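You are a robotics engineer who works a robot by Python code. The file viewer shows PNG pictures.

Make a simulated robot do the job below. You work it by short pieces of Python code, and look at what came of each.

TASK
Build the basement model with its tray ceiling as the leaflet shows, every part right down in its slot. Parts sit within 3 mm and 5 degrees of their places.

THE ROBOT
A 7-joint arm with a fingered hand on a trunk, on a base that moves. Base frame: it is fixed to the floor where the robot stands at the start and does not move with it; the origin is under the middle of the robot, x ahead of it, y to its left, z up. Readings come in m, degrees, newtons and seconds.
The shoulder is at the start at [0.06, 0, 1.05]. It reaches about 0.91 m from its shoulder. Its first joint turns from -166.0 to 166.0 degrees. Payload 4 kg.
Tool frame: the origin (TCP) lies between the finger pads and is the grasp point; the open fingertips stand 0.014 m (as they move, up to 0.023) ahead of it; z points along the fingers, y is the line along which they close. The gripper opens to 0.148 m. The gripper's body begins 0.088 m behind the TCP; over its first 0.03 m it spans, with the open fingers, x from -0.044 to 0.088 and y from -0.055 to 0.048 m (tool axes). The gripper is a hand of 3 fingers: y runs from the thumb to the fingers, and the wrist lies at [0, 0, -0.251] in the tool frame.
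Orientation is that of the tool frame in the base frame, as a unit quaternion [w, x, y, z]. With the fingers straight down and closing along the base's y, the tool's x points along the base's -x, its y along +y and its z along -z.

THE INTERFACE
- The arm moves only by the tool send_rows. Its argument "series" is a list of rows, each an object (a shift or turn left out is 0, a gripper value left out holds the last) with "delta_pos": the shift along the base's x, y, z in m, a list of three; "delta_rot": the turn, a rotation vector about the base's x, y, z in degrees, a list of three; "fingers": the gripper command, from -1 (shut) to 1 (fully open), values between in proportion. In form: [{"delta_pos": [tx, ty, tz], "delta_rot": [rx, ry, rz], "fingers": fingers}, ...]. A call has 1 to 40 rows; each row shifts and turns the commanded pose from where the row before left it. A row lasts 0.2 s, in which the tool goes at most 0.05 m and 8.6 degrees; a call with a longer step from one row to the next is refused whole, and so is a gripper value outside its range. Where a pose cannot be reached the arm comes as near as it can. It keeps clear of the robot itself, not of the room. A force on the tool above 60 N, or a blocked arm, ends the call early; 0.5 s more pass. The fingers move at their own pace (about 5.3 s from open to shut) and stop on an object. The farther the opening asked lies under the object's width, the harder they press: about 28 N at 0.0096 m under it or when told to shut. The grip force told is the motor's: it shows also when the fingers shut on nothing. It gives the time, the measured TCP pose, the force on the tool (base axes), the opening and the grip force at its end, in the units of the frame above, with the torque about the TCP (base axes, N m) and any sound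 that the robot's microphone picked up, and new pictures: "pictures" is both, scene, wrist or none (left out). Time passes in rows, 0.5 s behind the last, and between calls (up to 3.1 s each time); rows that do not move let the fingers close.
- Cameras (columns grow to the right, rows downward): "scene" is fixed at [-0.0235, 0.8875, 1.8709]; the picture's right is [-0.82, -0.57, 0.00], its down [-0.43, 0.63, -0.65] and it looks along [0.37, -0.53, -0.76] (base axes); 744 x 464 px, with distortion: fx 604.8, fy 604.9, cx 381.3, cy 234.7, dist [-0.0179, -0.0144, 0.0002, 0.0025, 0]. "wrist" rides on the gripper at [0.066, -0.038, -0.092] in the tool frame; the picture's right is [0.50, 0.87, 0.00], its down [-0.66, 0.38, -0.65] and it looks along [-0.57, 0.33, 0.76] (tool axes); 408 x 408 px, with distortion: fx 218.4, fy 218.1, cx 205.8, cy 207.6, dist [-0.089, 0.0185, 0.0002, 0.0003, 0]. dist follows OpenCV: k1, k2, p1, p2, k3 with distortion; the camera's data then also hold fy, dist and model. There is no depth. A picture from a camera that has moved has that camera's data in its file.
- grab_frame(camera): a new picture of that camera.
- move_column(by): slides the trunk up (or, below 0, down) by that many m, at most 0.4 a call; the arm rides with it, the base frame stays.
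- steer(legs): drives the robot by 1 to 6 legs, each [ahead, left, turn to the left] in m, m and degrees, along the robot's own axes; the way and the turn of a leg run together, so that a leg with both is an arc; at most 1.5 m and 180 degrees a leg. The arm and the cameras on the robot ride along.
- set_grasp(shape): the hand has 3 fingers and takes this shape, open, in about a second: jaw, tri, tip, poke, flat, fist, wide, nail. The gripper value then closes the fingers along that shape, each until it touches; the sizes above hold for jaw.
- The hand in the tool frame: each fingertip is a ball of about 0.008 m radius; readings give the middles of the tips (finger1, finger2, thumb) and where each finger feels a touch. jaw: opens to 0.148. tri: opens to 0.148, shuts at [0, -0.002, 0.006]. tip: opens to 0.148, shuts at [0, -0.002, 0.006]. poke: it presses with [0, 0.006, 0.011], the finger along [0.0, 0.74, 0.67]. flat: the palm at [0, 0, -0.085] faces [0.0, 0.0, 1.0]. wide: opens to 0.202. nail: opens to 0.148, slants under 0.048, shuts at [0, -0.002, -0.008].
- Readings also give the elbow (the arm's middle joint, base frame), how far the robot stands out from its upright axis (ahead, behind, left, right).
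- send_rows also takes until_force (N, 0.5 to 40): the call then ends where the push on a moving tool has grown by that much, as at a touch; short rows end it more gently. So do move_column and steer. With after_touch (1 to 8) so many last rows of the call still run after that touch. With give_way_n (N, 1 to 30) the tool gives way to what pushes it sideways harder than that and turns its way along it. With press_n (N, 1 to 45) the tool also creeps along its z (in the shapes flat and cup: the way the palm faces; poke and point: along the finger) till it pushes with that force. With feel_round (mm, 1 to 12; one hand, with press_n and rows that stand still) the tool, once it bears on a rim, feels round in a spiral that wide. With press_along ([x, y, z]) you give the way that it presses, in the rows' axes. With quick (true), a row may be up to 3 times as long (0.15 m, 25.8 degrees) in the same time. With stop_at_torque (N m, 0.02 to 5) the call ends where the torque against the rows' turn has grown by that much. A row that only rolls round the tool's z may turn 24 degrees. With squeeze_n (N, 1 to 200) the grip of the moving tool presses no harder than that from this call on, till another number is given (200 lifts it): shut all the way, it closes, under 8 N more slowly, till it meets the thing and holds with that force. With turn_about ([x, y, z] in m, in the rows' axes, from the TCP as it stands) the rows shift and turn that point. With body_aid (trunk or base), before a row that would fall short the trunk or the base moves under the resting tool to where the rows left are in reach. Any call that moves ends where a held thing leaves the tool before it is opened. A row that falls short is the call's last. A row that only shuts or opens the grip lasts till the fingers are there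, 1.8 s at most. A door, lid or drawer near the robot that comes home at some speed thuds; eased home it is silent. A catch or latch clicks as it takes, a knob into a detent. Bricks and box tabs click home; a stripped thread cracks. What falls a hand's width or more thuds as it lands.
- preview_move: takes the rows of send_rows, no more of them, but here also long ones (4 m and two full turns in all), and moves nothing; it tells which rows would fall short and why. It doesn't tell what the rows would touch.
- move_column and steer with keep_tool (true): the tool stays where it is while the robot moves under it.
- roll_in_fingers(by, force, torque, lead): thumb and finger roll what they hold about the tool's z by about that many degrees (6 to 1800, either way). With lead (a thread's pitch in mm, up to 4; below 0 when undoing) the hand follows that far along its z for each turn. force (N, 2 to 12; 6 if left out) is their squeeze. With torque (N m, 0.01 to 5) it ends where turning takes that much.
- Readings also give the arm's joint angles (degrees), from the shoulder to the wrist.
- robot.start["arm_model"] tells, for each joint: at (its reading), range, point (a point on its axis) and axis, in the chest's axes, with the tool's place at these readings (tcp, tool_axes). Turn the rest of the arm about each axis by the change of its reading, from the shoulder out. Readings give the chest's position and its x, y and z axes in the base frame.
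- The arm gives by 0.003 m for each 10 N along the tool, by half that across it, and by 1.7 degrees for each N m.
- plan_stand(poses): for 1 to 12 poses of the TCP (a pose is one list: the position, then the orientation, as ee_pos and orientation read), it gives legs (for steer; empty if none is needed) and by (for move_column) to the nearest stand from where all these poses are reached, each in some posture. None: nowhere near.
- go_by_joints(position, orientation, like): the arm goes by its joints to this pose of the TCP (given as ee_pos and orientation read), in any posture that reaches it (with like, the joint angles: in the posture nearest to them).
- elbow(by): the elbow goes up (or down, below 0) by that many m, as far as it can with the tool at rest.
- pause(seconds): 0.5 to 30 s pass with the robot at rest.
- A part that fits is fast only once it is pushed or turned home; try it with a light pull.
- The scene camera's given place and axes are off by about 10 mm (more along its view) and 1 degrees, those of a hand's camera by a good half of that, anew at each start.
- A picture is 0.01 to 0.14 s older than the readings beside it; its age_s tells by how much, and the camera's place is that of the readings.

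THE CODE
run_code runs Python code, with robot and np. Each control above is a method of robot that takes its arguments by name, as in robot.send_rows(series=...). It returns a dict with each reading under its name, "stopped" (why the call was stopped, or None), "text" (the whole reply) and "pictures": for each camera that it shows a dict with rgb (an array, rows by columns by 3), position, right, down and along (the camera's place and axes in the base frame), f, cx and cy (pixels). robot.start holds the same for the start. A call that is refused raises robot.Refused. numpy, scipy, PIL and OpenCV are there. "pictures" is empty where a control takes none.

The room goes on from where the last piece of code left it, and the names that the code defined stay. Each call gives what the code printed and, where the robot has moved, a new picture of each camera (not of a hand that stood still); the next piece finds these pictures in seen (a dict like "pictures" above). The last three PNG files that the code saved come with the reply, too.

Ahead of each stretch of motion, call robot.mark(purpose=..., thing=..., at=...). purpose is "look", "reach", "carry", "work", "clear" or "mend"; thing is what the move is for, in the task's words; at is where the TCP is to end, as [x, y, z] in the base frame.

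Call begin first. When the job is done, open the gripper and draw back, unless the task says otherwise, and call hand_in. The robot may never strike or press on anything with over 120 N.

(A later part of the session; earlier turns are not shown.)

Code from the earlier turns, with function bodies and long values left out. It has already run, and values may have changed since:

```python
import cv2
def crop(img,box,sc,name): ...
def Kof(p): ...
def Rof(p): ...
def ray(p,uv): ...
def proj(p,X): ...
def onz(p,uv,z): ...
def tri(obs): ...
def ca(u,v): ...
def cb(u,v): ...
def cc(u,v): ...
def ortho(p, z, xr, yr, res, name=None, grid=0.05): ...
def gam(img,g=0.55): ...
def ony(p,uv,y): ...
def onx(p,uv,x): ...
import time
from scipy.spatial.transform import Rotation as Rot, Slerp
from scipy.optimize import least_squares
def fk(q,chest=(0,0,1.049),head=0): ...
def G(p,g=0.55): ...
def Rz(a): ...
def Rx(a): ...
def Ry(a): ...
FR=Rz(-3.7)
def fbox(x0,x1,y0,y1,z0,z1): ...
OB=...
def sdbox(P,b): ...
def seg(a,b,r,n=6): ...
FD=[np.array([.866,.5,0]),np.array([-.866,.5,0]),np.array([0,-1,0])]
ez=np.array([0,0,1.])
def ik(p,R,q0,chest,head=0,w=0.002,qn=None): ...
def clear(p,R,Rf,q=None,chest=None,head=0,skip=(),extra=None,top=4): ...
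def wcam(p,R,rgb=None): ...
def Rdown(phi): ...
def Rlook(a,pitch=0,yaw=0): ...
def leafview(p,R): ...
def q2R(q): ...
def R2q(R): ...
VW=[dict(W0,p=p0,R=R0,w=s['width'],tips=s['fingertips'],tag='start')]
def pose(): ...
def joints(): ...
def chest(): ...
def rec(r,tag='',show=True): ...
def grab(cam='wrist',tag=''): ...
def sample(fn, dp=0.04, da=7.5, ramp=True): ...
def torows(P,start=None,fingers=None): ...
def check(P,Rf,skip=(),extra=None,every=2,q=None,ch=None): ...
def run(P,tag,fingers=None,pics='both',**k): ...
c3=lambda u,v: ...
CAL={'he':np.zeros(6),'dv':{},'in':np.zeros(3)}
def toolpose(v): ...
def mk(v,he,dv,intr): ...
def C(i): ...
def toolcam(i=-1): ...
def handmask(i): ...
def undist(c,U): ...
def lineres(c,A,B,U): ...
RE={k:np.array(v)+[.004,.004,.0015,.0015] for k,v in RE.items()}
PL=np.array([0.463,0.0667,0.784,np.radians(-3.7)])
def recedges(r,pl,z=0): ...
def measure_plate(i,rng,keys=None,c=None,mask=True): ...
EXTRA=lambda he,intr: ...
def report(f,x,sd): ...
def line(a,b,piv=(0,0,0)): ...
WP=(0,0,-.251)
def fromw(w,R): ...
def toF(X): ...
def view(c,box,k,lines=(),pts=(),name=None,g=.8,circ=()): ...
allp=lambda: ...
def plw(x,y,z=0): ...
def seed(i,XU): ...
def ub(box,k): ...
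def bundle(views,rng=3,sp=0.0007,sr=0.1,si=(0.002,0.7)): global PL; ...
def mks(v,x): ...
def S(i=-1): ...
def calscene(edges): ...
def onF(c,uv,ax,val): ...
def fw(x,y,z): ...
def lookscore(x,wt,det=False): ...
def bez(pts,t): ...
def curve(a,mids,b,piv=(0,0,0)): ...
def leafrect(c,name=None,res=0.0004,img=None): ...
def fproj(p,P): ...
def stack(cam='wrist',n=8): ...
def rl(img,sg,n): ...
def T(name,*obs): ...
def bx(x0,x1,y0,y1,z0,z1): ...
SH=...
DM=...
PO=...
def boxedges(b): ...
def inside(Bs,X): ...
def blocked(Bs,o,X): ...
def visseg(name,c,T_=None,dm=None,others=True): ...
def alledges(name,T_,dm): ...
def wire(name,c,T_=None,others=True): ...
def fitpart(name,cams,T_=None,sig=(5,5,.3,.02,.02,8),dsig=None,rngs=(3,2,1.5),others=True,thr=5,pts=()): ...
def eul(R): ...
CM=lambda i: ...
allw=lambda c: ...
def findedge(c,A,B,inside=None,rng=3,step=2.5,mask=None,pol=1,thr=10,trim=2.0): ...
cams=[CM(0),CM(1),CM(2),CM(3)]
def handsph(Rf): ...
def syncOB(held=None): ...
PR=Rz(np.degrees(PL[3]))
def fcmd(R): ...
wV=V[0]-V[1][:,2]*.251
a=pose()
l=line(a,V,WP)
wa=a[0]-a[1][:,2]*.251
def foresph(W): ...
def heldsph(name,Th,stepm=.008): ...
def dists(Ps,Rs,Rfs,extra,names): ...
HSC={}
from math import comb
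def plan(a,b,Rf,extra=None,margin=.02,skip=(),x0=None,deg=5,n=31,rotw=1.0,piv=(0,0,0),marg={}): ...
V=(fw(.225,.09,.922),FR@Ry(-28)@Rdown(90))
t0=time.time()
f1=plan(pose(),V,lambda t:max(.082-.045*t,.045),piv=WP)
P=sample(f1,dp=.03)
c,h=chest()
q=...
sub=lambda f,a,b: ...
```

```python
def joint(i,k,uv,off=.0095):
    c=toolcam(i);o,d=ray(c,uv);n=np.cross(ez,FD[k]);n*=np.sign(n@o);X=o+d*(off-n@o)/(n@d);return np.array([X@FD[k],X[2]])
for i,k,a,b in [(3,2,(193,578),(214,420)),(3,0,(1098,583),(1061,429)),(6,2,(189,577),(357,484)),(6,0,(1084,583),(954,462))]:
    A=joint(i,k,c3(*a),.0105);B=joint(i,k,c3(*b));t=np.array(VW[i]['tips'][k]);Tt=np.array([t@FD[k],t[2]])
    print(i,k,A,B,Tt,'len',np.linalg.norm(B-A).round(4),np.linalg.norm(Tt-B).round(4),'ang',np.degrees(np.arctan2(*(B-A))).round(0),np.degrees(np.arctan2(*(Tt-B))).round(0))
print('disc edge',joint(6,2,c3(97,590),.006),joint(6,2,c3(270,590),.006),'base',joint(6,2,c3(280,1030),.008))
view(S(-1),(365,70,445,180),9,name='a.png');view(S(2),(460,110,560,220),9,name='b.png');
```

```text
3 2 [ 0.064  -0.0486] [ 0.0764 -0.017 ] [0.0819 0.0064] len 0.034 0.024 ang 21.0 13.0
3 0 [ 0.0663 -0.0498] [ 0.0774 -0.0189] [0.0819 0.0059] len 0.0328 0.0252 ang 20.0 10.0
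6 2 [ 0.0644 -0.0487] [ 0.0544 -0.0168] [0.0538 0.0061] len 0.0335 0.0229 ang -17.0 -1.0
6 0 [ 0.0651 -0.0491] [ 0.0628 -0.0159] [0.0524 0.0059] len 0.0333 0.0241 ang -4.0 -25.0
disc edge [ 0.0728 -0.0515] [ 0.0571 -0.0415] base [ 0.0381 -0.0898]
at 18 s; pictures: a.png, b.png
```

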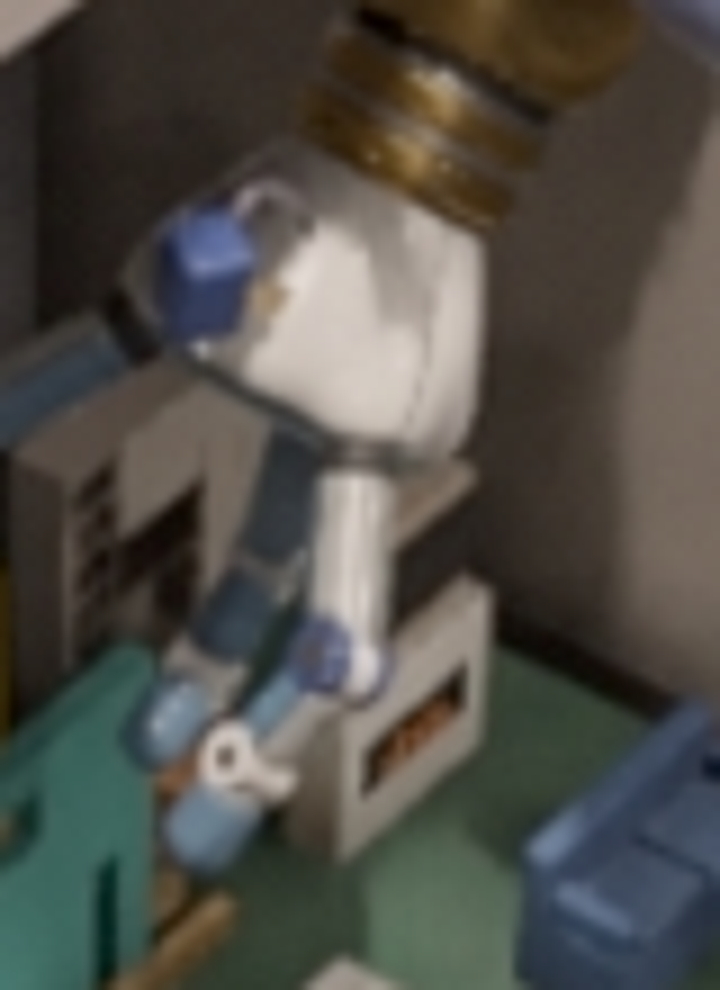

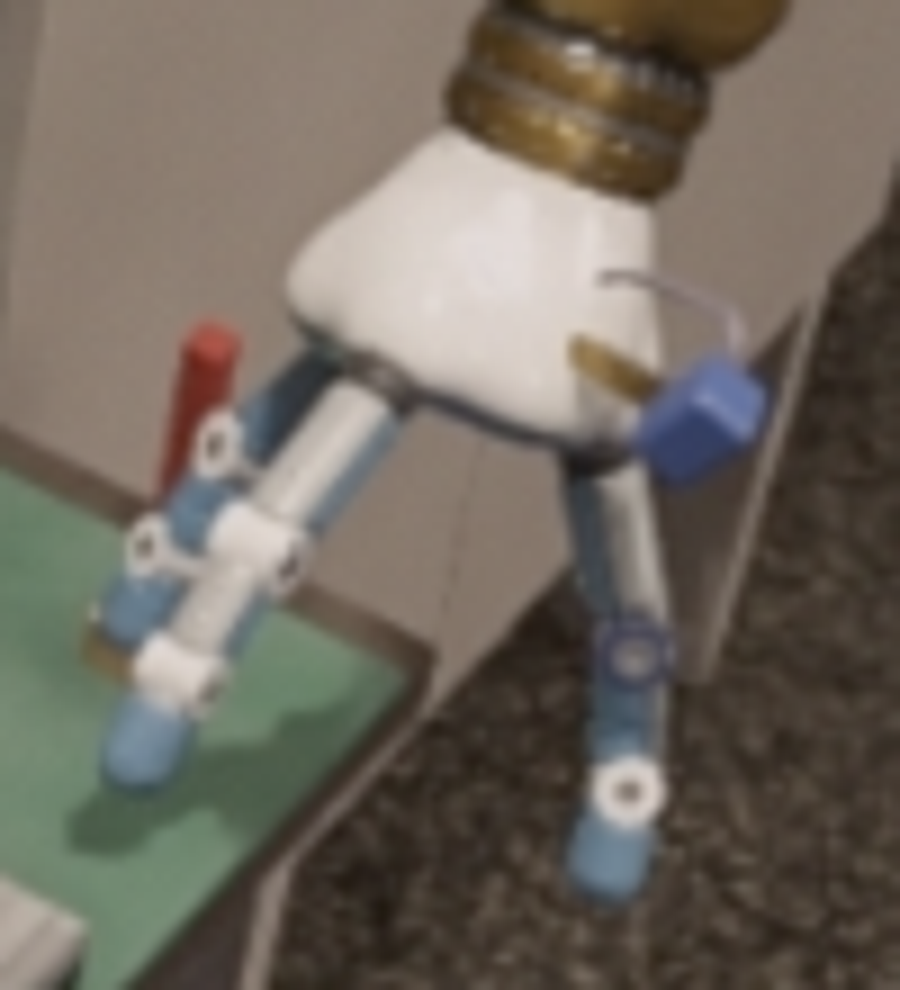

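```python
from functools import lru_cache
FB=np.array([.038,-.095]);FL=(.0535,.0335,.0238)
@lru_cache(None)
def fjoints(Rf,thumb):
    def pts(x):
        a3=(max(0,(Rf-.07)*18) if thumb else x[1]-(x[0]-x[1])*.67);P=[FB]
        for a,L in zip((x[0],x[1],a3),FL):P.append(P[-1]+L*np.array([np.sin(a),np.cos(a)]))
        return np.array(P)
    r=least_squares(lambda x:(pts(x)[-1]-[Rf,.006])*100,[.55,-.2]);return pts(r.x)
for Rf in(.082,.053,.03,.02,.016): print(Rf,fjoints(Rf,True)[1:3].ravel(),fjoints(Rf,False)[1:3].ravel())
def fchain(k,Rf): return [FD[k]*a+ez*b for a,b in fjoints(round(float(Rf),4),k==2)]
def handsph(Rf):
    d={};ch=[fchain(k,Rf) for k in range(3)]
    d['fing']=np.array(sum([seg(c[0],c[1],.0115,8)+seg(c[1],c[2],.0105,6) for c in ch],[]))
    d['tip']=np.array(sum([seg(c[2],c[3],.0085,5) for c in ch],[]))
    d['palm']=np.array(sum([seg(FD[k]*.038+z*ez,FD[k-1]*.038+z*ez,.013,7) for k in range(3) for z in(-.101,-.12)],[])+[[0,0,-.12,.032]]+seg([0,0,-.15],[0,0,-.22],.036))
    d['cam']=np.array([[.07,-.04,-.098,.017],[.079,-.046,-.114,.02]])
    d['wrist']=np.array([[0,0,-.251,.04]])
    return d
HSC.clear()
def handmask(i,pad=3):
    c=toolcam(i);m=np.zeros((408,408),'u1');m[318:]=1
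    for k,t in enumerate(VW[i]['tips']):
        t=np.array(t);ch=fchain(k,t@FD[k])
        for sp in seg(ch[0],ch[1],.013,20)+seg(ch[1],ch[2],.012,12)+seg(ch[2],t,.01,10):
            X=(sp[:3]-c['position'])@Rof(c);u=proj(c,sp[:3])[0]
            cv2.circle(m,(int(round(u[0])),int(round(u[1]))),int(218*sp[3]/X[2])+pad,1,-1)
    if 'xmask' in VW[i]: m|=VW[i]['xmask']
    return m
GOOD=[0,1,2,3,4,6];o=bundle(GOOD,1.5);report(*o)
V=(fw(.225,.088,.922),FR@Ry(-25)@Rdown(90))
f2=plan(pose(),V,lambda t:max(.053-.03*t,.03),piv=WP)
P=sample(f2,dp=.03);check(P,.04)
G_=(fw(.246,.083,.868),FR@Rdown(90));print(clear(*G_,.03,top=8))
```

```text
0.082 [ 0.0633 -0.0479  0.0769 -0.0172] [ 0.0643 -0.0484  0.0761 -0.017 ]
0.053 [ 0.0653 -0.049   0.053  -0.0178] [ 0.0651 -0.0489  0.0633 -0.0154]
0.03 [ 0.0517 -0.0433  0.03   -0.0178] [ 0.055  -0.0443  0.0454 -0.0122]
0.02 [ 0.0434 -0.0418  0.02   -0.0178] [ 0.0485 -0.0425  0.0363 -0.0113]
0.016 [ 0.0397 -0.0415  0.016  -0.0178] [ 0.0455 -0.042   0.0325 -0.0112]
0 223 med 0.064 [ 0.    0.11 -0.08] [-0.04  0.03 -0.04]
1 260 med 0.067 [-0.2  -0.07  0.37] [-0.05 -0.08  0.06]
2 294 med 0.046 [ 0.75 -0.44 -0.13] [ 0.03 -0.02 -0.06]
3 497 med 0.046 [-0.46  0.22 -0.17] [ 0.03  0.02 -0.03]
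4 113 med 0.047 [ 0.21  0.06 -0.11] [-0.01 -0.02 -0.01]
6 327 med 0.097 [-0.32  0.13  0.12] [0.02 0.04 0.05]
he [  6.5298  -6.3332 -14.3214] [ 0.1919 -0.0548 -0.4444] sd [0.8949 0.9228 1.5216] [0.1173 0.1016 0.1232]
in [-0.0008 -0.2366 -0.5632] [0.0018 0.467  0.4912]
PL [0.4537 0.0623 0.7954] -3.3460566777924896 [0.7381 1.0994 1.5058]
sofa c -26.9 22.0 size 85.1 39.1
table c -26.7 -30.0 size 41.3 25.2
fire c -21.9 -74.8 size 71.0 21.1
bar c 46.8 33.8 size 23.4 101.2
post c -75.8 61.9 size 13.2 13.3
L c 0.7 94.8 size 175.9 11.3
R c 0.7 -94.8 size 176.0 11.3
B c 68.0 0.0 size 11.2 231.0
min clearances [('teal', (0.0199), (0.61)), ('cab', (0.02), (0.45)), ('fire#1', (0.0259), (0.71)), ('right', (0.0369), (1.0)), ('h1', (0.0483), (0.0)), ('fire#0', (0.0667), (0.64))] q6 95.0 L 0.517 len 0.198
    [0.197 0.272 0.952] tilt 40.0;    [0.194 0.25  0.94 ] tilt 35.0;    [0.192 0.227 0.93 ] tilt 31.0;    [0.192 0.203 0.923] tilt 26.0;    [0.194 0.18  0.918] tilt 23.0;    [0.199 0.156 0.915] tilt 21.0;    [0.205 0.133 0.915] tilt 20.0;    [0.214 0.11  0.917] tilt 22.0;    [0.225 0.088 0.922] tilt 25.0;
0 [0.555 0.029 0.948] [  6.   5. -22.  91.  39.  95.  -3.] 0.0 [(0.0222, 'fore', 'cab'), (0.0238, 'wrist', 'cab'), (0.0316, 'tip', 'teal')]
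2 [ 0.548 -0.009  0.93 ] [  6.   3. -23.  93.  31.  90. -11.] 0.0 [(0.0214, 'fore', 'cab'), (0.0214, 'wrist', 'cab'), (0.0293, 'tip', 'teal')]
4 [ 0.547 -0.057  0.917] [  7.   1. -23.  95.  23.  83. -19.] 0.0 [(0.0201, 'wrist', 'cab'), (0.0203, 'fore', 'cab'), (0.023, 'tip', 'teal')]
6 [ 0.556 -0.104  0.915] [  7.  -1. -24.  96.  17.  73. -26.] 0.0 [(0.0226, 'wrist', 'cab'), (0.0229, 'fore', 'cab'), (0.0247, 'tip', 'fire#1')]
8 [ 0.569 -0.142  0.92 ] [  8.  -2. -24.  97.  13.  65. -31.] 0.0 [(0.0264, 'wrist', 'cab'), (0.0266, 'fore', 'cab'), (0.0362, 'tip', 'fire#1')]
9 [ 0.572 -0.149  0.922] [  8.  -2. -24.  97.  12.  63. -32.] 0.0 [(0.0272, 'wrist', 'cab'), (0.0274, 'fore', 'cab'), (0.0324, 'fing', 'right')]
[(0.0052, 'tip', 'fire#1'), (0.0098, 'fing', 'fire#1'), (0.0244, 'tip', 'fire#0'), (0.0319, 'fing', 'right'), (0.0383, 'fing', 'bar#0'), (0.0406, 'tip', 'bar#0'), (0.0425, 'fing', 'fire#0'), (0.0432, 'tip', 'right')]
at 18 s; pictures: none, as the robot has not moved
```

```python
r=run(P,'V',fingers=fcmd(.031))
def fw_(i): 
    c=C(i);return [(c['pt']+c['Rt']@a,c['pt']+c['Rt']@b) for k,t in enumerate(VW[i]['tips']) for ch in [fchain(k,np.array(t)@FD[k])] for a,b in zip(ch[:-1],ch[1:])]
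view(C(-1),(0,0,408,408),3,allw(C(-1))+fw_(-1),name='a.png',g=.65);
```

```text
| V W7 S7 time: 20.0; ee_pos: [0.5726, -0.1509, 0.9235]; orientation: [0.16, 0.71, 0.67, 0.146]; ft_force: [-0.1, 0.4, -0.1]; ft_torque: [-0.04, -0.02, -0.01]; width: 0.0455; grip_force: 0.1; fingertips: [[0.0263, 0.0155, 0.006], [-0.0259, 0.0163, 0.0066], [0.0002, -0.0307, 0.0059]]; joint angles: [8.3, -1.9, -24.3, 97.0, 12.2, 63.1, -32.8]; joints allow a turn about the tool's z of: [200.0, -140.0]
at 20 s; pictures: scene, wrist, a.png
```

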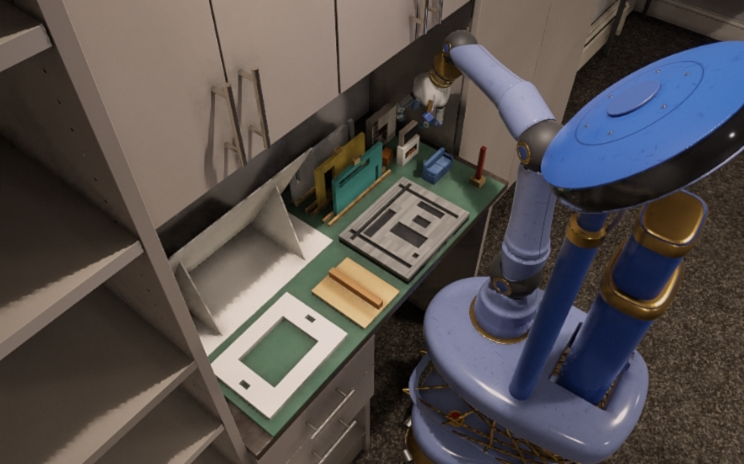

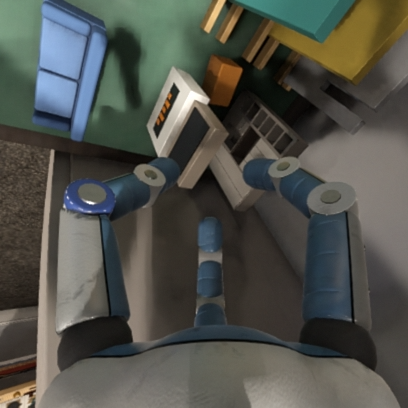

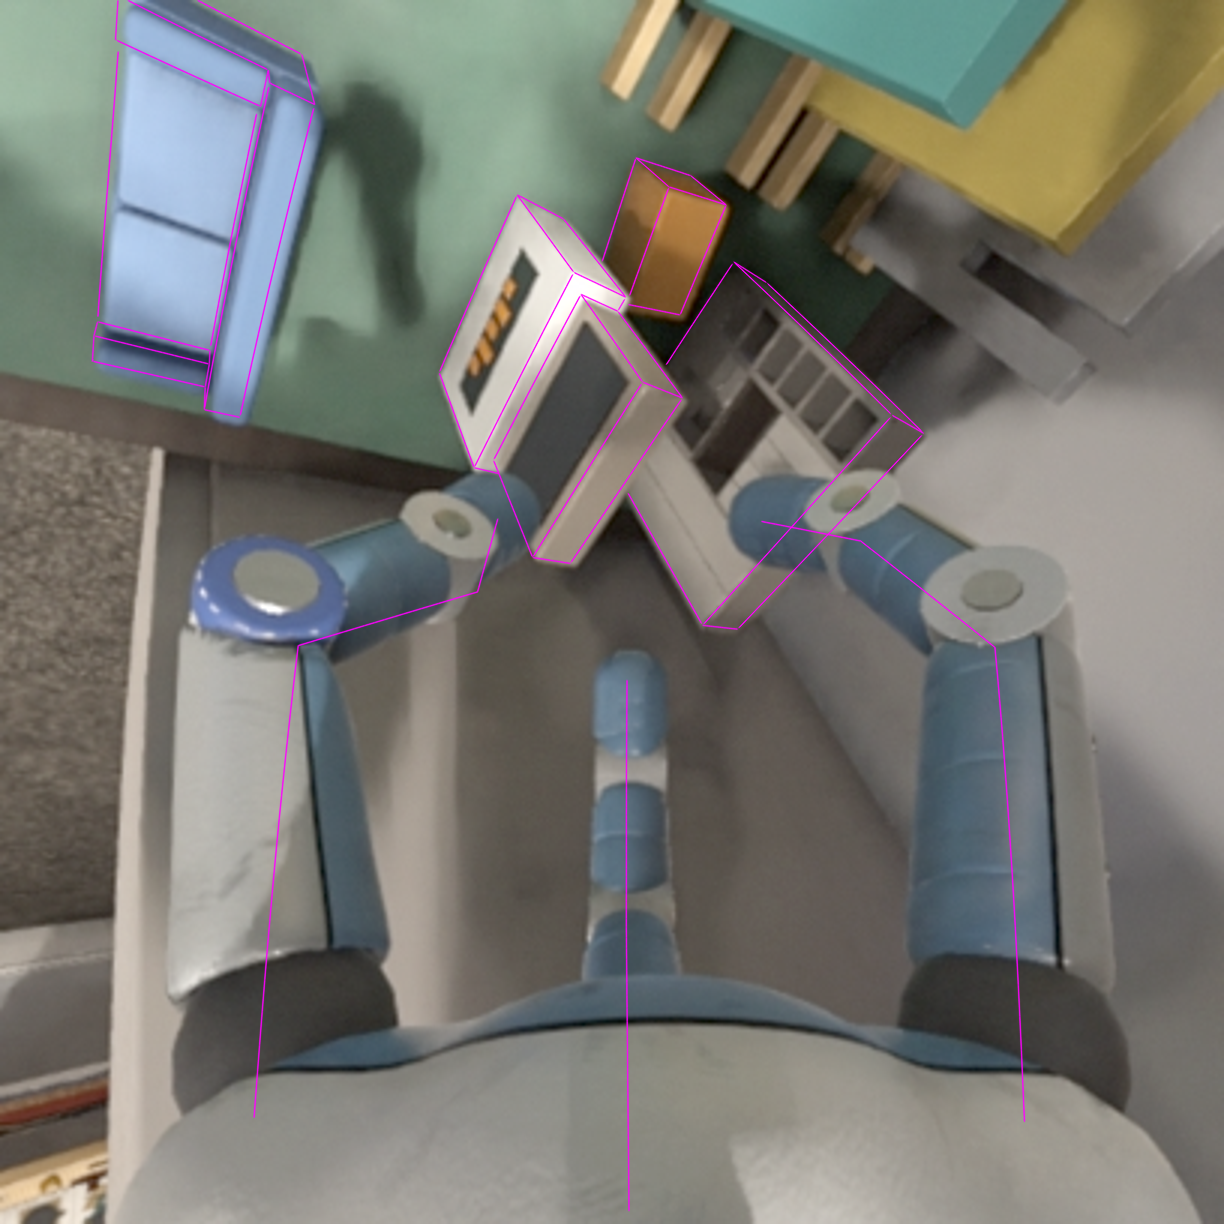

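```python
print(joint(7,2,c3(276,581),.0105),joint(7,2,c3(452,523)),joint(7,0,c3(992,589),.0105),joint(7,0,c3(851,498)))
cams=[CM(0),CM(1),CM(2),CM(3),CM(6),CM(7),(S(0),None)]
for k in ('fire','table','bar','sofa'):
    fitpart(k,[CM(7)],rngs=(2,1.5));PO[k],_=fitpart(k,cams,dsig=.5,rngs=(2,1.5));print('   ',toF(PO[k][0]),eul(FR.T@PO[k][1]))
syncOB()
def mul(A,B): return A[0]+A[1]@B[0],A[1]@B[1]
def inv(A): return -A[1].T@A[0],A[1].T
def up(T_,h): return T_[0]+[0,0,h],T_[1]
def chain(*fs):
    n=len(fs)
    return lambda t:fs[min(int(t*n),n-1)](t*n-min(int(t*n),n-1))
Gf=mul(PO['fire'],(np.array([.0025+.0048,0,.103-.012]),Rdown(90)))
f3=plan(pose(),Gf,.031,margin=.012)
P=sample(f3,dp=.015,da=5);check(P,.031,every=1);
```

```text
[ 0.057  -0.0442] [ 0.0394 -0.0158] [ 0.0565 -0.0444] [ 0.0468 -0.0129]
fire d [ 0.78 -0.14  0.87 -0.01  0.01 -0.31] sd [0.12 0.09 0.21 0.02 0.02 0.15] n [(188, np.float64(0.26))] dims 
fire d [ 1.34 -0.82 -0.18 -0.01  0.   -0.03] sd [0.13 0.11 0.23 0.02 0.02 0.14] n [(78, np.float64(0.46)), (15, np.float64(0.32)), (12, np.float64(0.42)), (8, np.float64(0.92)), (189, np.float64(0.18)), (65, np.float64(0.37))] dims [ 18.9  68.9  58.6  13.8  59.6 102.8]
    [0.2397 0.0822 0.7737] [-0.01  0.    0.07]
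table d [ 0.84 -0.71  0.27 -0.   -0.    0.84] sd [0.21 0.09 0.29 0.02 0.02 0.42] n [(66, np.float64(0.44))] dims 
table d [ 1.32 -1.05 -0.09 -0.   -0.    0.74] sd [0.21 0.11 0.26 0.02 0.02 0.37] n [(8, np.float64(0.22)), (8, np.float64(0.48)), (20, np.float64(0.47)), (15, np.float64(0.68)), (66, np.float64(0.23)), (16, np.float64(0.34))] dims [22.9 38.7 26.5]
    [0.2765 0.1273 0.774 ] [-0.  -0.  13.1]
bar d [-2.03  0.2   0.19 -0.01  0.    1.44] sd [0.28 0.11 0.22 0.02 0.02 0.22] n [(78, np.float64(0.17))] dims 
bar d [ 0.59 -0.55  0.17  0.   -0.   -0.59] sd [0.19 0.13 0.25 0.02 0.02 0.17] n [(65, np.float64(0.49)), (39, np.float64(0.49)), (20, np.float64(0.13)), (85, np.float64(0.21)), (60, np.float64(0.35))] dims [ 21.3  98.1 104.5]
    [0.3285 0.0833 0.7746] [ 0.   -0.01 -0.78]
sofa d [ 0.83 -1.03  0.28  0.01  0.    0.62] sd [0.05 0.07 0.21 0.02 0.02 0.1 ] n [(144, np.float64(0.47))] dims 
sofa d [ 1.2  -0.94 -1.15  0.01  0.    0.13] sd [0.06 0.07 0.19 0.02 0.02 0.08] n [(82, np.float64(0.16)), (90, np.float64(0.25)), (36, np.float64(0.42)), (79, np.float64(0.19)), (29, np.float64(0.49)), (142, np.float64(0.22)), (64, np.float64(0.26))] dims [35.8 81.9 30.1  9.4 50.1  6.6 38.1]
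    [0.1447 0.0819 0.7726] [0.01 0.01 0.6 ]
min clearances [('fire#1', (0.0053), (1.0)), ('cab', (0.0182), (0.22)), ('fire#0', (0.0218), (1.0)), ('right', (0.0306), (1.0)), ('bar#0', (0.0362), (0.94)), ('table#0', (0.0496), (1.0))] q6 84.0 L 0.562 len 0.066
    [0.226 0.086 0.924] tilt 25.0;    [0.23  0.085 0.918] tilt 22.0;    [0.234 0.085 0.912] tilt 19.0;    [0.238 0.084 0.907] tilt 16.0;    [0.242 0.084 0.901] tilt 13.0;    [0.246 0.084 0.894] tilt 10.0;    [0.249 0.083 0.887] tilt 6.0;    [0.25  0.083 0.877] tilt 3.0;    [0.247 0.082 0.865] tilt 0.0;
0 [ 0.574 -0.151  0.921] [  8.  -1. -24.  96.  12.  64. -32.] 0.0 [(0.0225, 'wrist', 'cab'), (0.0227, 'fore', 'cab'), (0.0344, 'fing', 'right')]
1 [ 0.578 -0.152  0.915] [  8.   2. -24.  93.  11.  67. -31.] 0.0 [(0.0186, 'wrist', 'cab'), (0.0188, 'fore', 'cab'), (0.0298, 'tip', 'fire#1')]
2 [ 0.584 -0.153  0.908] [  8.   6. -24.  89.  11.  71. -30.] 0.0 [(0.0181, 'fore', 'cab'), (0.0193, 'wrist', 'cab'), (0.0216, 'tip', 'fire#1')]
3 [ 0.59  -0.154  0.9  ] [  8.  10. -24.  85.  10.  76. -30.] 0.0 [(0.0146, 'tip', 'fire#1'), (0.0203, 'fore', 'cab'), (0.0227, 'wrist', 'cab')]
4 [ 0.595 -0.155  0.89 ] [  8.  14. -24.  81.   9.  80. -29.] 0.0 [(0.0094, 'tip', 'fire#1'), (0.0235, 'fing', 'fire#1'), (0.0249, 'fore', 'cab')]
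5 [ 0.596 -0.156  0.877] [  9.  18. -24.  78.   9.  83. -29.] 0.0 [(0.0082, 'tip', 'fire#1'), (0.0141, 'fing', 'fire#1'), (0.0311, 'fing', 'right')]
6 [ 0.595 -0.156  0.869] [  9.  19. -24.  77.   8.  84. -28.] 0.0 [(0.0067, 'tip', 'fire#1'), (0.0105, 'fing', 'fire#1'), (0.0249, 'tip', 'fire#0')]
7 [ 0.594 -0.156  0.865] [  9.  20. -24.  77.   8.  85. -28.] 0.0 [(0.0053, 'tip', 'fire#1'), (0.01, 'fing', 'fire#1'), (0.0218, 'tip', 'fire#0')]
at 20 s; pictures: none, as the robot has not moved
```

```python
@lru_cache(None)
def fjoints(Rf,thumb):
    def pts(x):
        a3=(min(max(0,(Rf-.07)*18),x[1]+.17) if thumb else x[1]-(x[0]-x[1])*.72);P=[FB]
        for a,L in zip((x[0],x[1],a3),FL):P.append(P[-1]+L*np.array([np.sin(a),np.cos(a)]))
        return np.array(P)
    r=least_squares(lambda x:(pts(x)[-1]-[Rf,.006])*100,[.55,-.2]);return pts(r.x)
HSC.clear()
def grasp(P,tag,sq=15,pre=None,wait=2):
    rows=torows(P,fingers=pre)+[{}]+[{'fingers':-1}]+[{}]*wait
    return rec(robot.send_rows(series=rows,pictures='both',squeeze_n=sq),tag)
robot.mark(purpose='reach',thing='fireplace unit',at=Gf[0].tolist())
r=grasp(P,'gfire');print(r['text'])
view(C(-1),(80,20,340,280),4.5,allw(C(-1))+fw_(-1),name='a.png',g=.65);
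```

```text
| gfire W8 S8 time: 24.1; ee_pos: [0.5937, -0.1551, 0.8638]; orientation: [-0.001, 0.731, 0.682, 0.001]; ft_force: [0.2, -0.1, -0.3]; mean force: [0.0, -0.06, 0.06]; ft_torque: [0.02, 0.01, 0.03]; width: 0.0174; grip_force: 15.1; fingertips: [[0.006, 0.0056, 0.0031], [-0.006, 0.0061, 0.0027], [0.0005, -0.0184, 0.0051]]; touch: [[0.0051, 0.0036, 0.0038], [-0.0036, 0.0033, 0.0051], [0.0003, -0.0131, 0.0049]]; joint angles: [6.5, 20.4, -27.0, 77.3, 9.3, 84.4, -29.1]; joints allow a turn about the tool's z of: [230.0, -150.0]
time: 24.1
ee_pos: [0.5937, -0.1551, 0.8638]
orientation: [-0.001, 0.731, 0.682, 0.001]
ft_force: [0.2, -0.1, -0.3]
mean force: [0.0, -0.06, 0.06]
ft_torque: [0.02, 0.01, 0.03]
width: 0.0174
grip_force: 15.1
shape: jaw
fingertips: [[0.006, 0.0056, 0.0031], [-0.006, 0.0061, 0.0027], [0.0005, -0.0184, 0.0051]]
touch: [[0.0051, 0.0036, 0.0038], [-0.0036, 0.0033, 0.0051], [0.0003, -0.0131, 0.0049]]
joint angles: [6.5, 20.4, -27.0, 77.3, 9.3, 84.4, -29.1]
elbow: [0.3167, 0.0168, 1.1102]
joints allow a turn about the tool's z of: [230.0, -150.0]
trunk travel left (down, up): [-0.24, 0.35]
robot x, y, heading: [0.1111, 0.0487, -0.0]
stands out: [0.533, 0.335, 0.334, 0.311]
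chest position: [0.1125, 0.049, 0.8046]
chest axes: [[1.0, 0.0, -0.0001], [0.0, 1.0, 0.0], [0.0001, 0.0, 1.0]]
at 24 s; pictures: scene, wrist, a.png
```

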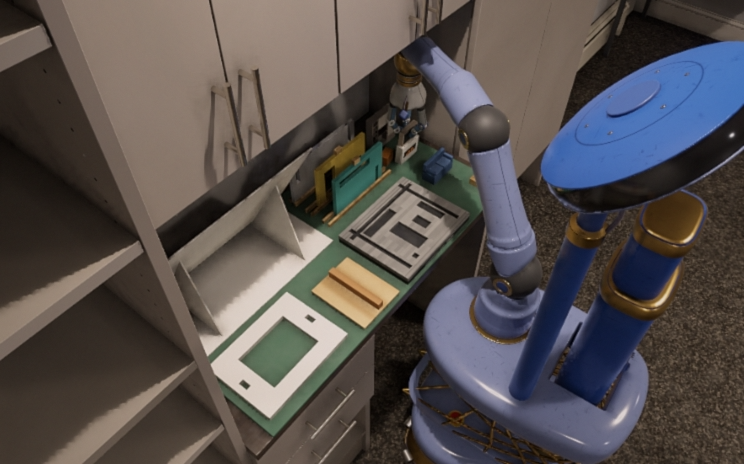

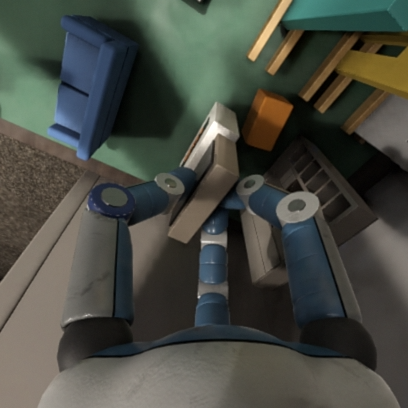

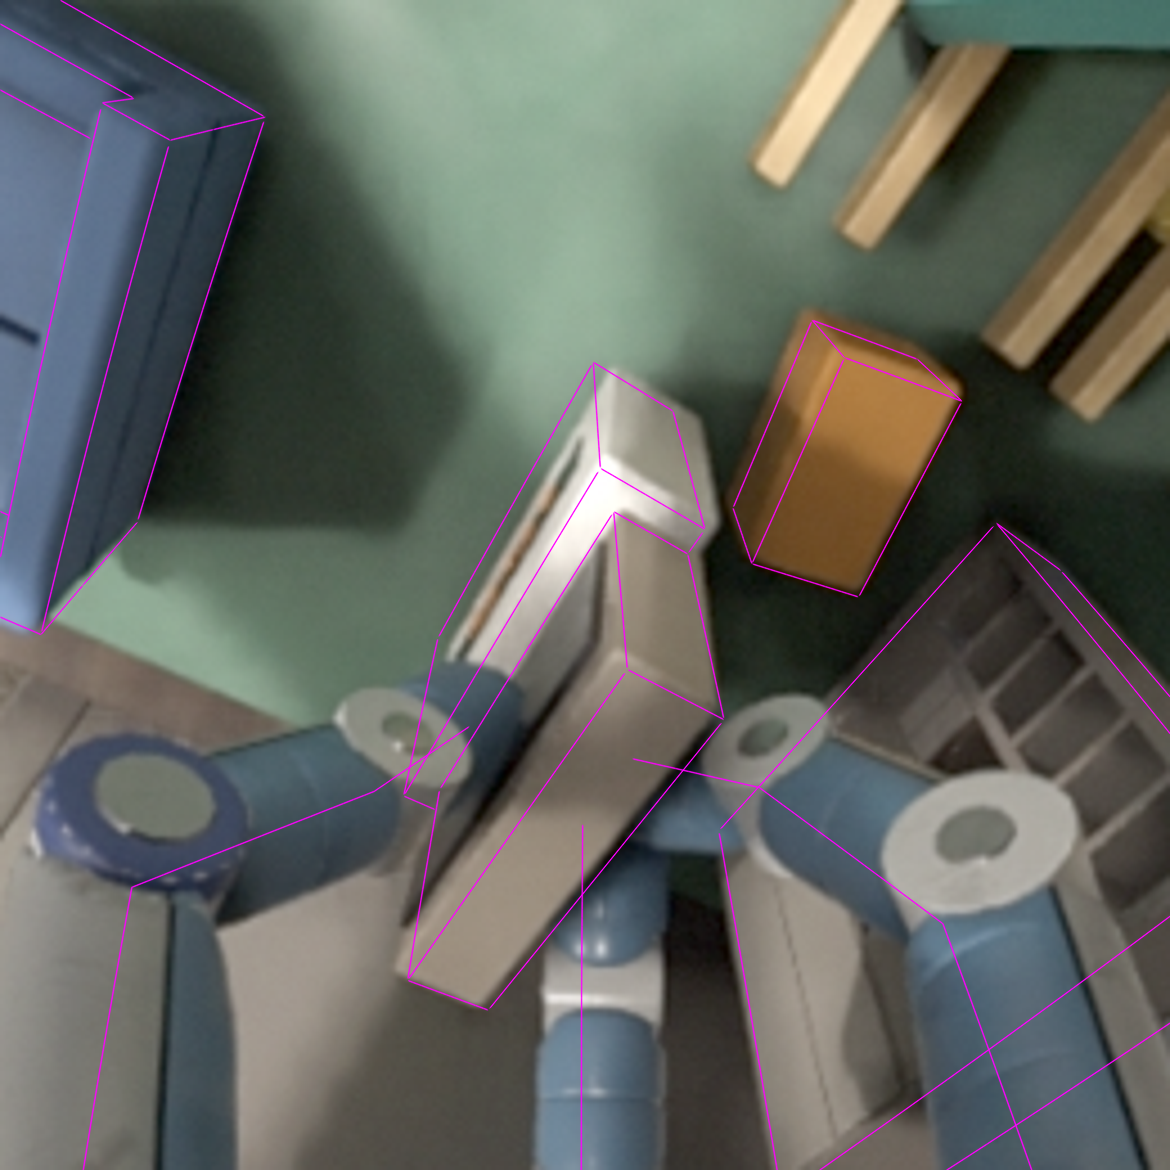

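```python
def seedpose(name,c,T_,XU,sig=(5,5,3,8,8,8)):
    def un(x): return (T_[0]+x[:3]*1e-3,Rot.from_rotvec(np.radians(x[3:6])).as_matrix()@T_[1])
    def f(x):
        Tc=un(x);return np.r_[np.concatenate([proj(c,Tc[0]+Tc[1]@np.array(X))[0]-u for X,u in XU])/.7,x/sig]
    r=least_squares(f,np.zeros(6));print('seed',r.x.round(2),(r.fun[:-6]*.7).round(1));return un(r.x)
DM['fire']=np.array([.018,.068,.058,.0135,.06,.103])
c=C(8);H=mul(inv((c['pt'],c['Rt'])),PO['fire']);u=ub((80,20),4.5)
H=seedpose('fire',toolcam(8),H,[((-.009,.034,0),u(617,370)),((.009,.034,0),u(700,420)),((.009,.034,.058),u(720,530)),((.009,.03,.103),u(722,712)),((-.0045,-.03,.103),u(396,968)),((.009,-.03,.103),u(483,1006))])
def inhand(name,H,i=-1,box=(110,60,310,270),k=5.5,rngs=(2.5,1.5),dsig=None,thr=4,sig=(5,5,3,5,5,5),fn='a.png'):
    H,dm=fitpart(name,[(toolcam(i),handmask(i,1))],H,sig=sig,dsig=dsig,rngs=rngs,others=False,thr=thr)
    print('  in hand',H[0],eul(H[1]));view(toolcam(i),box,k,wire(name,toolcam(i),H,False),name=fn,g=.65);return H
H=inhand('fire',H,dsig=.3);W_=mul((c['pt'],c['Rt']),H);print(toF(W_[0]),eul(FR.T@W_[1]))
def target(k,yaw,z=0): r=RE[k];return plw(r[:2].mean(),r[2:].mean(),z),Rz(np.degrees(PL[3])+yaw)
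syncOB('fire');Th=mul(target('fire',-90,.008),inv(H))
f4=plan(pose(),Th,.018,heldsph('fire',H),margin=.018,x0=[0,0,.025,0,0,0],marg={'plate':.01,'desk':.02})
```

```text
seed [ 1.25  5.01  0.51 -3.31  0.44  0.37] [ 0.7 -0.2 -0.4 -0.1 -0.5  0.3  0.2 -0.3  0.4  0.4 -0.5 -0.1]
fire d [ 0.15 -1.35 -1.37 -0.27 -0.53  0.18] sd [0.24 0.14 0.47 0.09 0.13 0.12] n [(167, np.float64(0.23))] dims [ 18.4  68.6  58.2  13.4  59.4 102.8]
  in hand [-0.0007 -0.0034  0.0892] [179.72   3.57  90.22]
[0.2433 0.0836 0.7746] [-0.11 -3.58 -0.47]
min clearances [('desk', (-0.0), (0.0)), ('plate', (0.008), (1.0)), ('table#0', (0.0146), (0.0)), ('sofa#1', (0.0172), (0.35)), ('cab', (0.0176), (0.69)), ('teal', (0.0177), (0.48))] q6 110.0 L 0.6 len 0.248
    [0.247 0.083 0.864] tilt 0.0;    [0.239 0.106 0.892] tilt 10.0;    [0.227 0.126 0.909] tilt 17.0;    [0.21  0.144 0.916] tilt 21.0;    [0.189 0.159 0.917] tilt 22.0;    [0.164 0.173 0.914] tilt 20.0;    [0.135 0.185 0.908] tilt 16.0;    [0.104 0.196 0.902] tilt 9.0;    [0.072 0.207 0.892] tilt 4.0;
at 24 s; pictures: a.png
```

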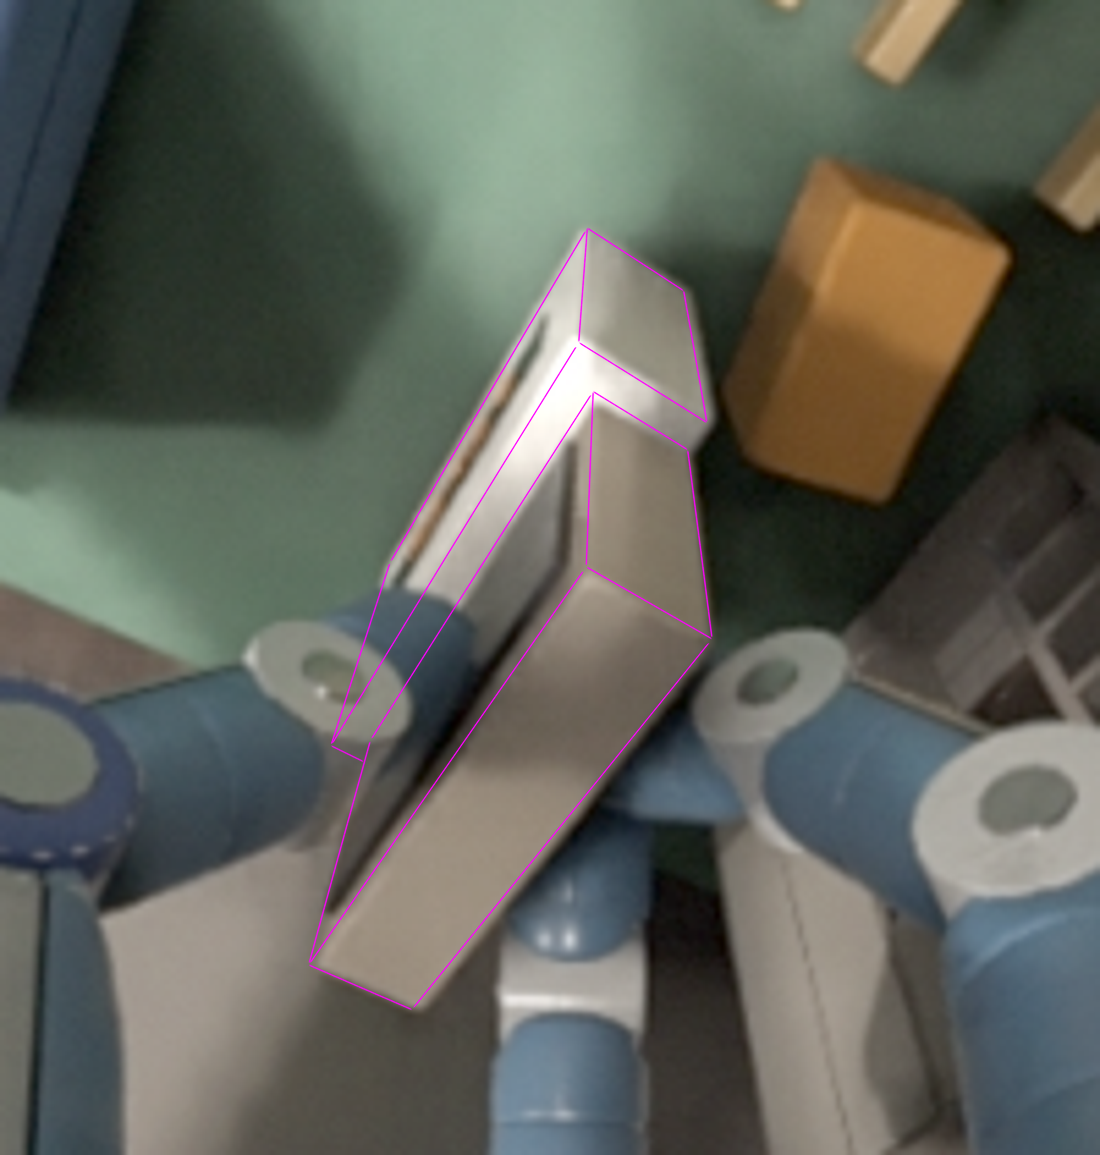

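```python
robot.mark(purpose='carry',thing='fireplace unit',at=mul(target('fire',-90,-.006),inv(H))[0].tolist())
a=pose();b=(a[0]+FR@[-.012,.006,.026],a[1])
r=run(sample(curve(a,[a[0]+[0,0,.018]],b),dp=.012),'lfire')
H=inhand('fire',H,rngs=(4,2.5,1.5))
```

```text
| lfire W9 S9 time: 25.5; ee_pos: [0.5827, -0.1487, 0.8891]; orientation: [-0.001, 0.731, 0.682, 0.002]; ft_force: [-0.3, 0.1, 0.7]; ft_torque: [-0.02, 0.03, 0.0]; width: 0.0164; grip_force: 15.1; fingertips: [[0.0066, 0.0045, 0.0033], [-0.007, 0.0045, 0.004], [-0.0001, -0.0189, 0.0064]]; touch: [[0.0039, 0.002, 0.0055], [-0.0035, 0.0013, 0.0049], [-0.0002, -0.0131, 0.0051]]; joint angles: [5.8, 17.8, -27.1, 76.1, 8.1, 87.9, -28.2]; joints allow a turn about the tool's z of: [230.0, -150.0]
fire d [-0.85 -1.84  1.31  1.23 -0.1  -0.3 ] sd [0.14 0.08 0.2  0.06 0.1  0.13] n [(164, np.float64(0.39))] dims 
  in hand [-0.0015 -0.0052  0.0905] [179.62   2.34  89.92]
at 26 s; pictures: scene, wrist, a.png
```

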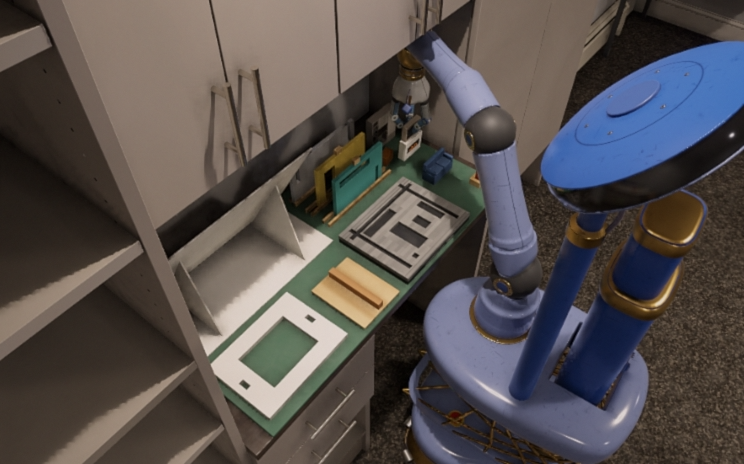

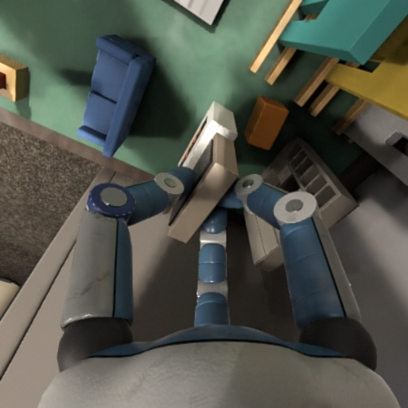

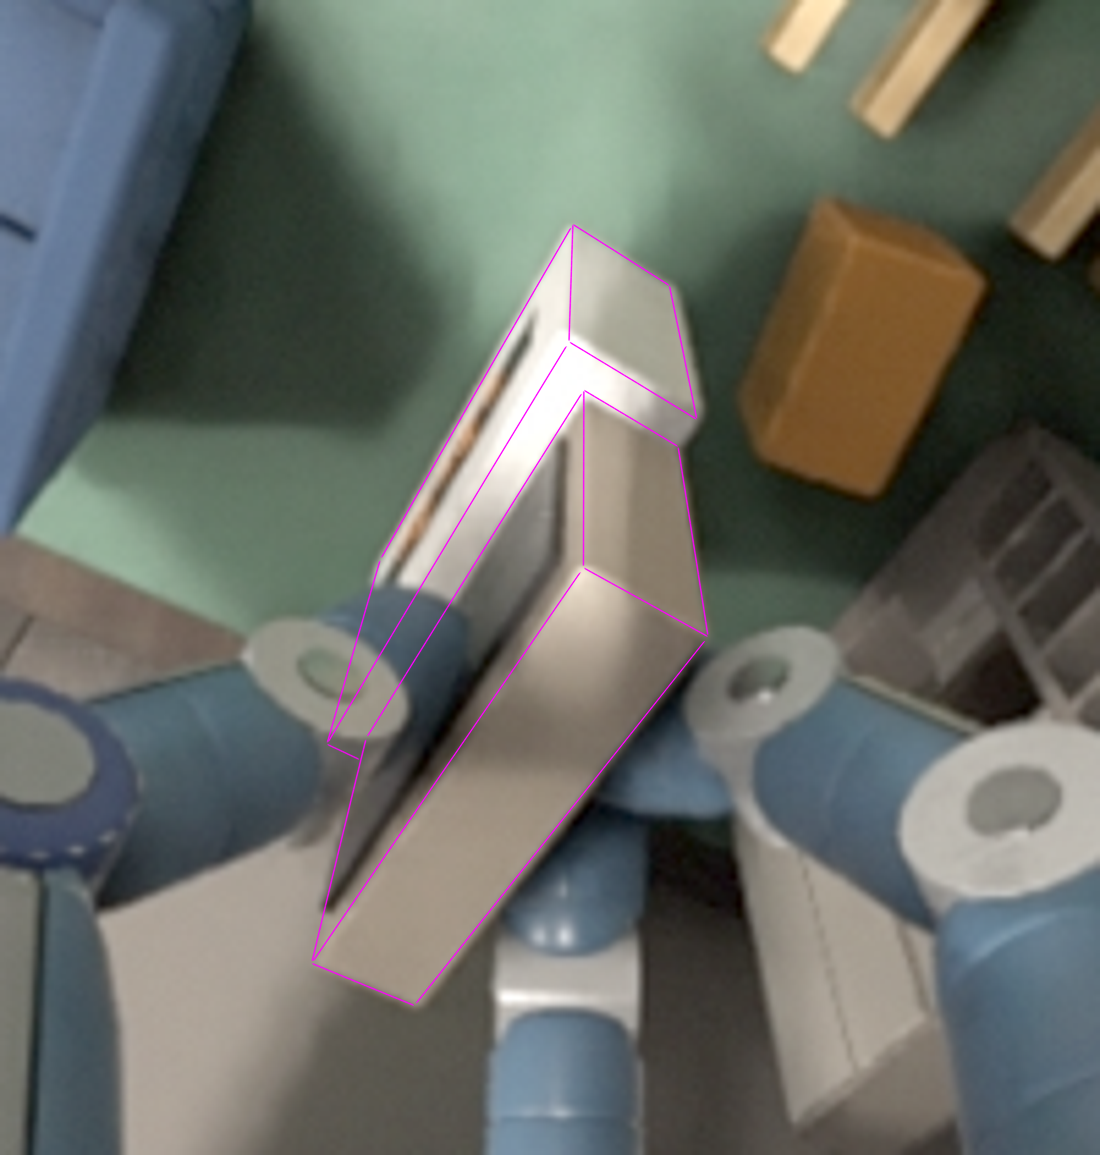

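```python
Th=mul(target('fire',-90,.007),inv(H))
f4=plan(pose(),Th,.018,heldsph('fire',H),margin=.016,x0=[0,0.02,.0,0,0,0],rotw=3,marg={'plate':.01,'desk':.02})
P=sample(f4,dp=.025,da=7);check(P,.018,extra=heldsph('fire',H));
```

```text
min clearances [('plate', (0.007), (1.0)), ('sofa#1', (0.0147), (0.28)), ('teal', (0.0154), (0.28)), ('cab', (0.0159), (0.36)), ('sofa#0', (0.0169), (0.28)), ('rack', (0.0184), (0.1))] q6 88.0 L 0.566 len 0.218
    [0.235 0.089 0.889] tilt 0.0;    [0.22  0.122 0.898] tilt 3.0;    [0.202 0.149 0.901] tilt 4.0;    [0.182 0.169 0.902] tilt 5.0;    [0.161 0.183 0.902] tilt 6.0;    [0.139 0.193 0.902] tilt 5.0;    [0.116 0.2   0.902] tilt 4.0;    [0.094 0.204 0.9  ] tilt 3.0;    [0.073 0.207 0.893] tilt 2.0;
0 [ 0.58  -0.141  0.891] [  5.  17. -27.  77.   8.  88. -25.] 0.0 [(0.023, 'fore', 'cab'), (0.0255, 'held', 'table#0'), (0.0256, 'wrist', 'cab')]
2 [ 0.567 -0.108  0.899] [  1.  11. -27.  83.   8.  87. -11.] 0.0 [(0.0159, 'fore', 'cab'), (0.0185, 'wrist', 'cab'), (0.0203, 'held', 'rack')]
4 [ 0.546 -0.077  0.902] [ -3.   5. -27.  89.   7.  85.   7.] 0.0 [(0.0141, 'fore', 'cab'), (0.0155, 'held', 'plate'), (0.0157, 'fing', 'teal')]
6 [ 0.521 -0.055  0.902] [ -5.  -1. -25.  96.   5.  84.  25.] 0.0 [(0.0135, 'held', 'plate'), (0.016, 'wrist', 'cab'), (0.0163, 'fore', 'cab')]
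8 [ 0.495 -0.039  0.902] [ -5.  -6. -22. 101.   3.  84.  42.] 0.0 [(0.0143, 'held', 'plate'), (0.0199, 'wrist', 'cab'), (0.0202, 'fore', 'cab')]
10 [ 0.468 -0.029  0.902] [ -4. -11. -19. 105.   1.  84.  58.] 0.0 [(0.0149, 'held', 'plate'), (0.0324, 'wrist', 'cab'), (0.0326, 'fore', 'cab')]
12 [ 0.441 -0.023  0.898] [ -2. -15. -16. 109.  -1.  85.  74.] 0.0 [(0.012, 'held', 'plate'), (0.0334, 'held', 'desk'), (0.0475, 'wrist', 'h1')]
14 [ 0.428 -0.02   0.893] [ -1. -17. -14. 112.  -2.  85.  81.] 0.0 [(0.007, 'held', 'plate'), (0.0284, 'held', 'desk'), (0.0571, 'wrist', 'h1')]
at 26 s; pictures: none, as the robot has not moved
```

```python
r=run(P,'hfire')
def heldmask(i,name,H,pad=4):
    c=toolcam(i);m=np.zeros((408,408),'u1')
    for b in SH[name](DM[name]):
        X=np.vstack([np.linspace(A,B,12) for A,B,_,_ in boxedges(b)])@H[1].T+H[0];Xc=(X-c['position'])@Rof(c);X=X[(Xc[:,2]>.01)&(np.hypot(Xc[:,0],Xc[:,1])<1.7*Xc[:,2])]
        if len(X)>2: cv2.fillConvexPoly(m,cv2.convexHull(fproj(c,X).round().astype('i4')),1)
    return cv2.dilate(m,np.ones((2*pad+1,2*pad+1),'u1'))
def partsmask(i,held=None,H=None):
    c=C(i);Ti=inv((c['pt'],c['Rt']));m=np.zeros((408,408),'u1')
    for k in PO: m|=heldmask(i,k,H if k==held else mul(Ti,PO[k]),3)
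    VW[i]['xmask']=m
def locate(i=-1,rngs=(3,1.5),sp=.001,sr=.15):
    i%=len(VW);E=allp();A=np.array([e[0] for e in E]);B=np.array([e[1] for e in E])
    for rng in rngs:
        U,I=measure_plate(i,rng)
        def f(dv,raw=False):
            r=lineres(mk(VW[i],CAL['he'],dv,CAL['in']),A[I],B[I],U)
            if raw:return r
            r=r/.3;return np.r_[np.sign(r)*np.sqrt(np.log1p(r*r)),dv[:3]/sp,dv[3:]/np.radians(sr)]
        x=least_squares(f,CAL['dv'].get(i,np.zeros(6)),x_scale=1e-3).x;CAL['dv'][i]=x
    print('locate',i,len(U),np.median(abs(f(x,True))).round(2),(x[:3]*1e3).round(2),np.degrees(x[3:]).round(2))
def offset(name,H,tg,i=-1):
    c=C(i);W_=mul((c['pt'],c['Rt']),H);PR=Rz(np.degrees(PL[3]))
    print('off target (plate axes, mm)',((W_[0]-tg[0])@PR*1e3).round(2),'deg',np.degrees(Rot.from_matrix(PR.T@W_[1]@tg[1].T@PR).as_rotvec()).round(2));return W_
H=inhand('fire',H);partsmask(-1,'fire',H);locate();W_=offset('fire',H,target('fire',-90))
view(C(-1),(60,0,360,270),4,allp()+wire('fire',C(-1),W_,False),name='a.png');view(S(-1),(380,150,480,260),9,wire('fire',S(-1),W_,False),name='b.png');
```

```text
| hfire W10 S10 time: 28.9; ee_pos: [0.4291, -0.0215, 0.8921]; orientation: [-0.021, 0.999, -0.028, 0.002]; ft_force: [-0.5, -0.2, 0.4]; ft_torque: [0.01, -0.01, 0.01]; width: 0.0173; grip_force: 15.1; fingertips: [[0.0065, 0.0051, 0.0031], [-0.007, 0.0045, 0.004], [-0.0006, -0.0203, 0.0057]]; touch: [[0.0061, 0.0002, 0.0065], [-0.0048, -0.0009, 0.0054], [0.0, -0.0149, 0.0054]]; joint angles: [-2.3, -16.8, -15.1, 111.6, -1.9, 84.9, 81.1]; joints allow a turn about the tool's z of: [100.0, -320.0]
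fire d [ 0.01  0.22 -0.22 -0.54 -0.2  -1.69] sd [0.13 0.11 0.21 0.07 0.1  0.14] n [(135, np.float64(0.41))] dims 
  in hand [-0.0015 -0.005   0.0903] [179.41   2.87  88.22]
locate 10 382 0.08 [0.8  1.6  0.59] [ 0.01 -0.17  0.09]
off target (plate axes, mm) [1.34 0.91 7.81] deg [-0.42  0.13  2.07]
at 29 s; pictures: scene, wrist, a.png, b.png
```

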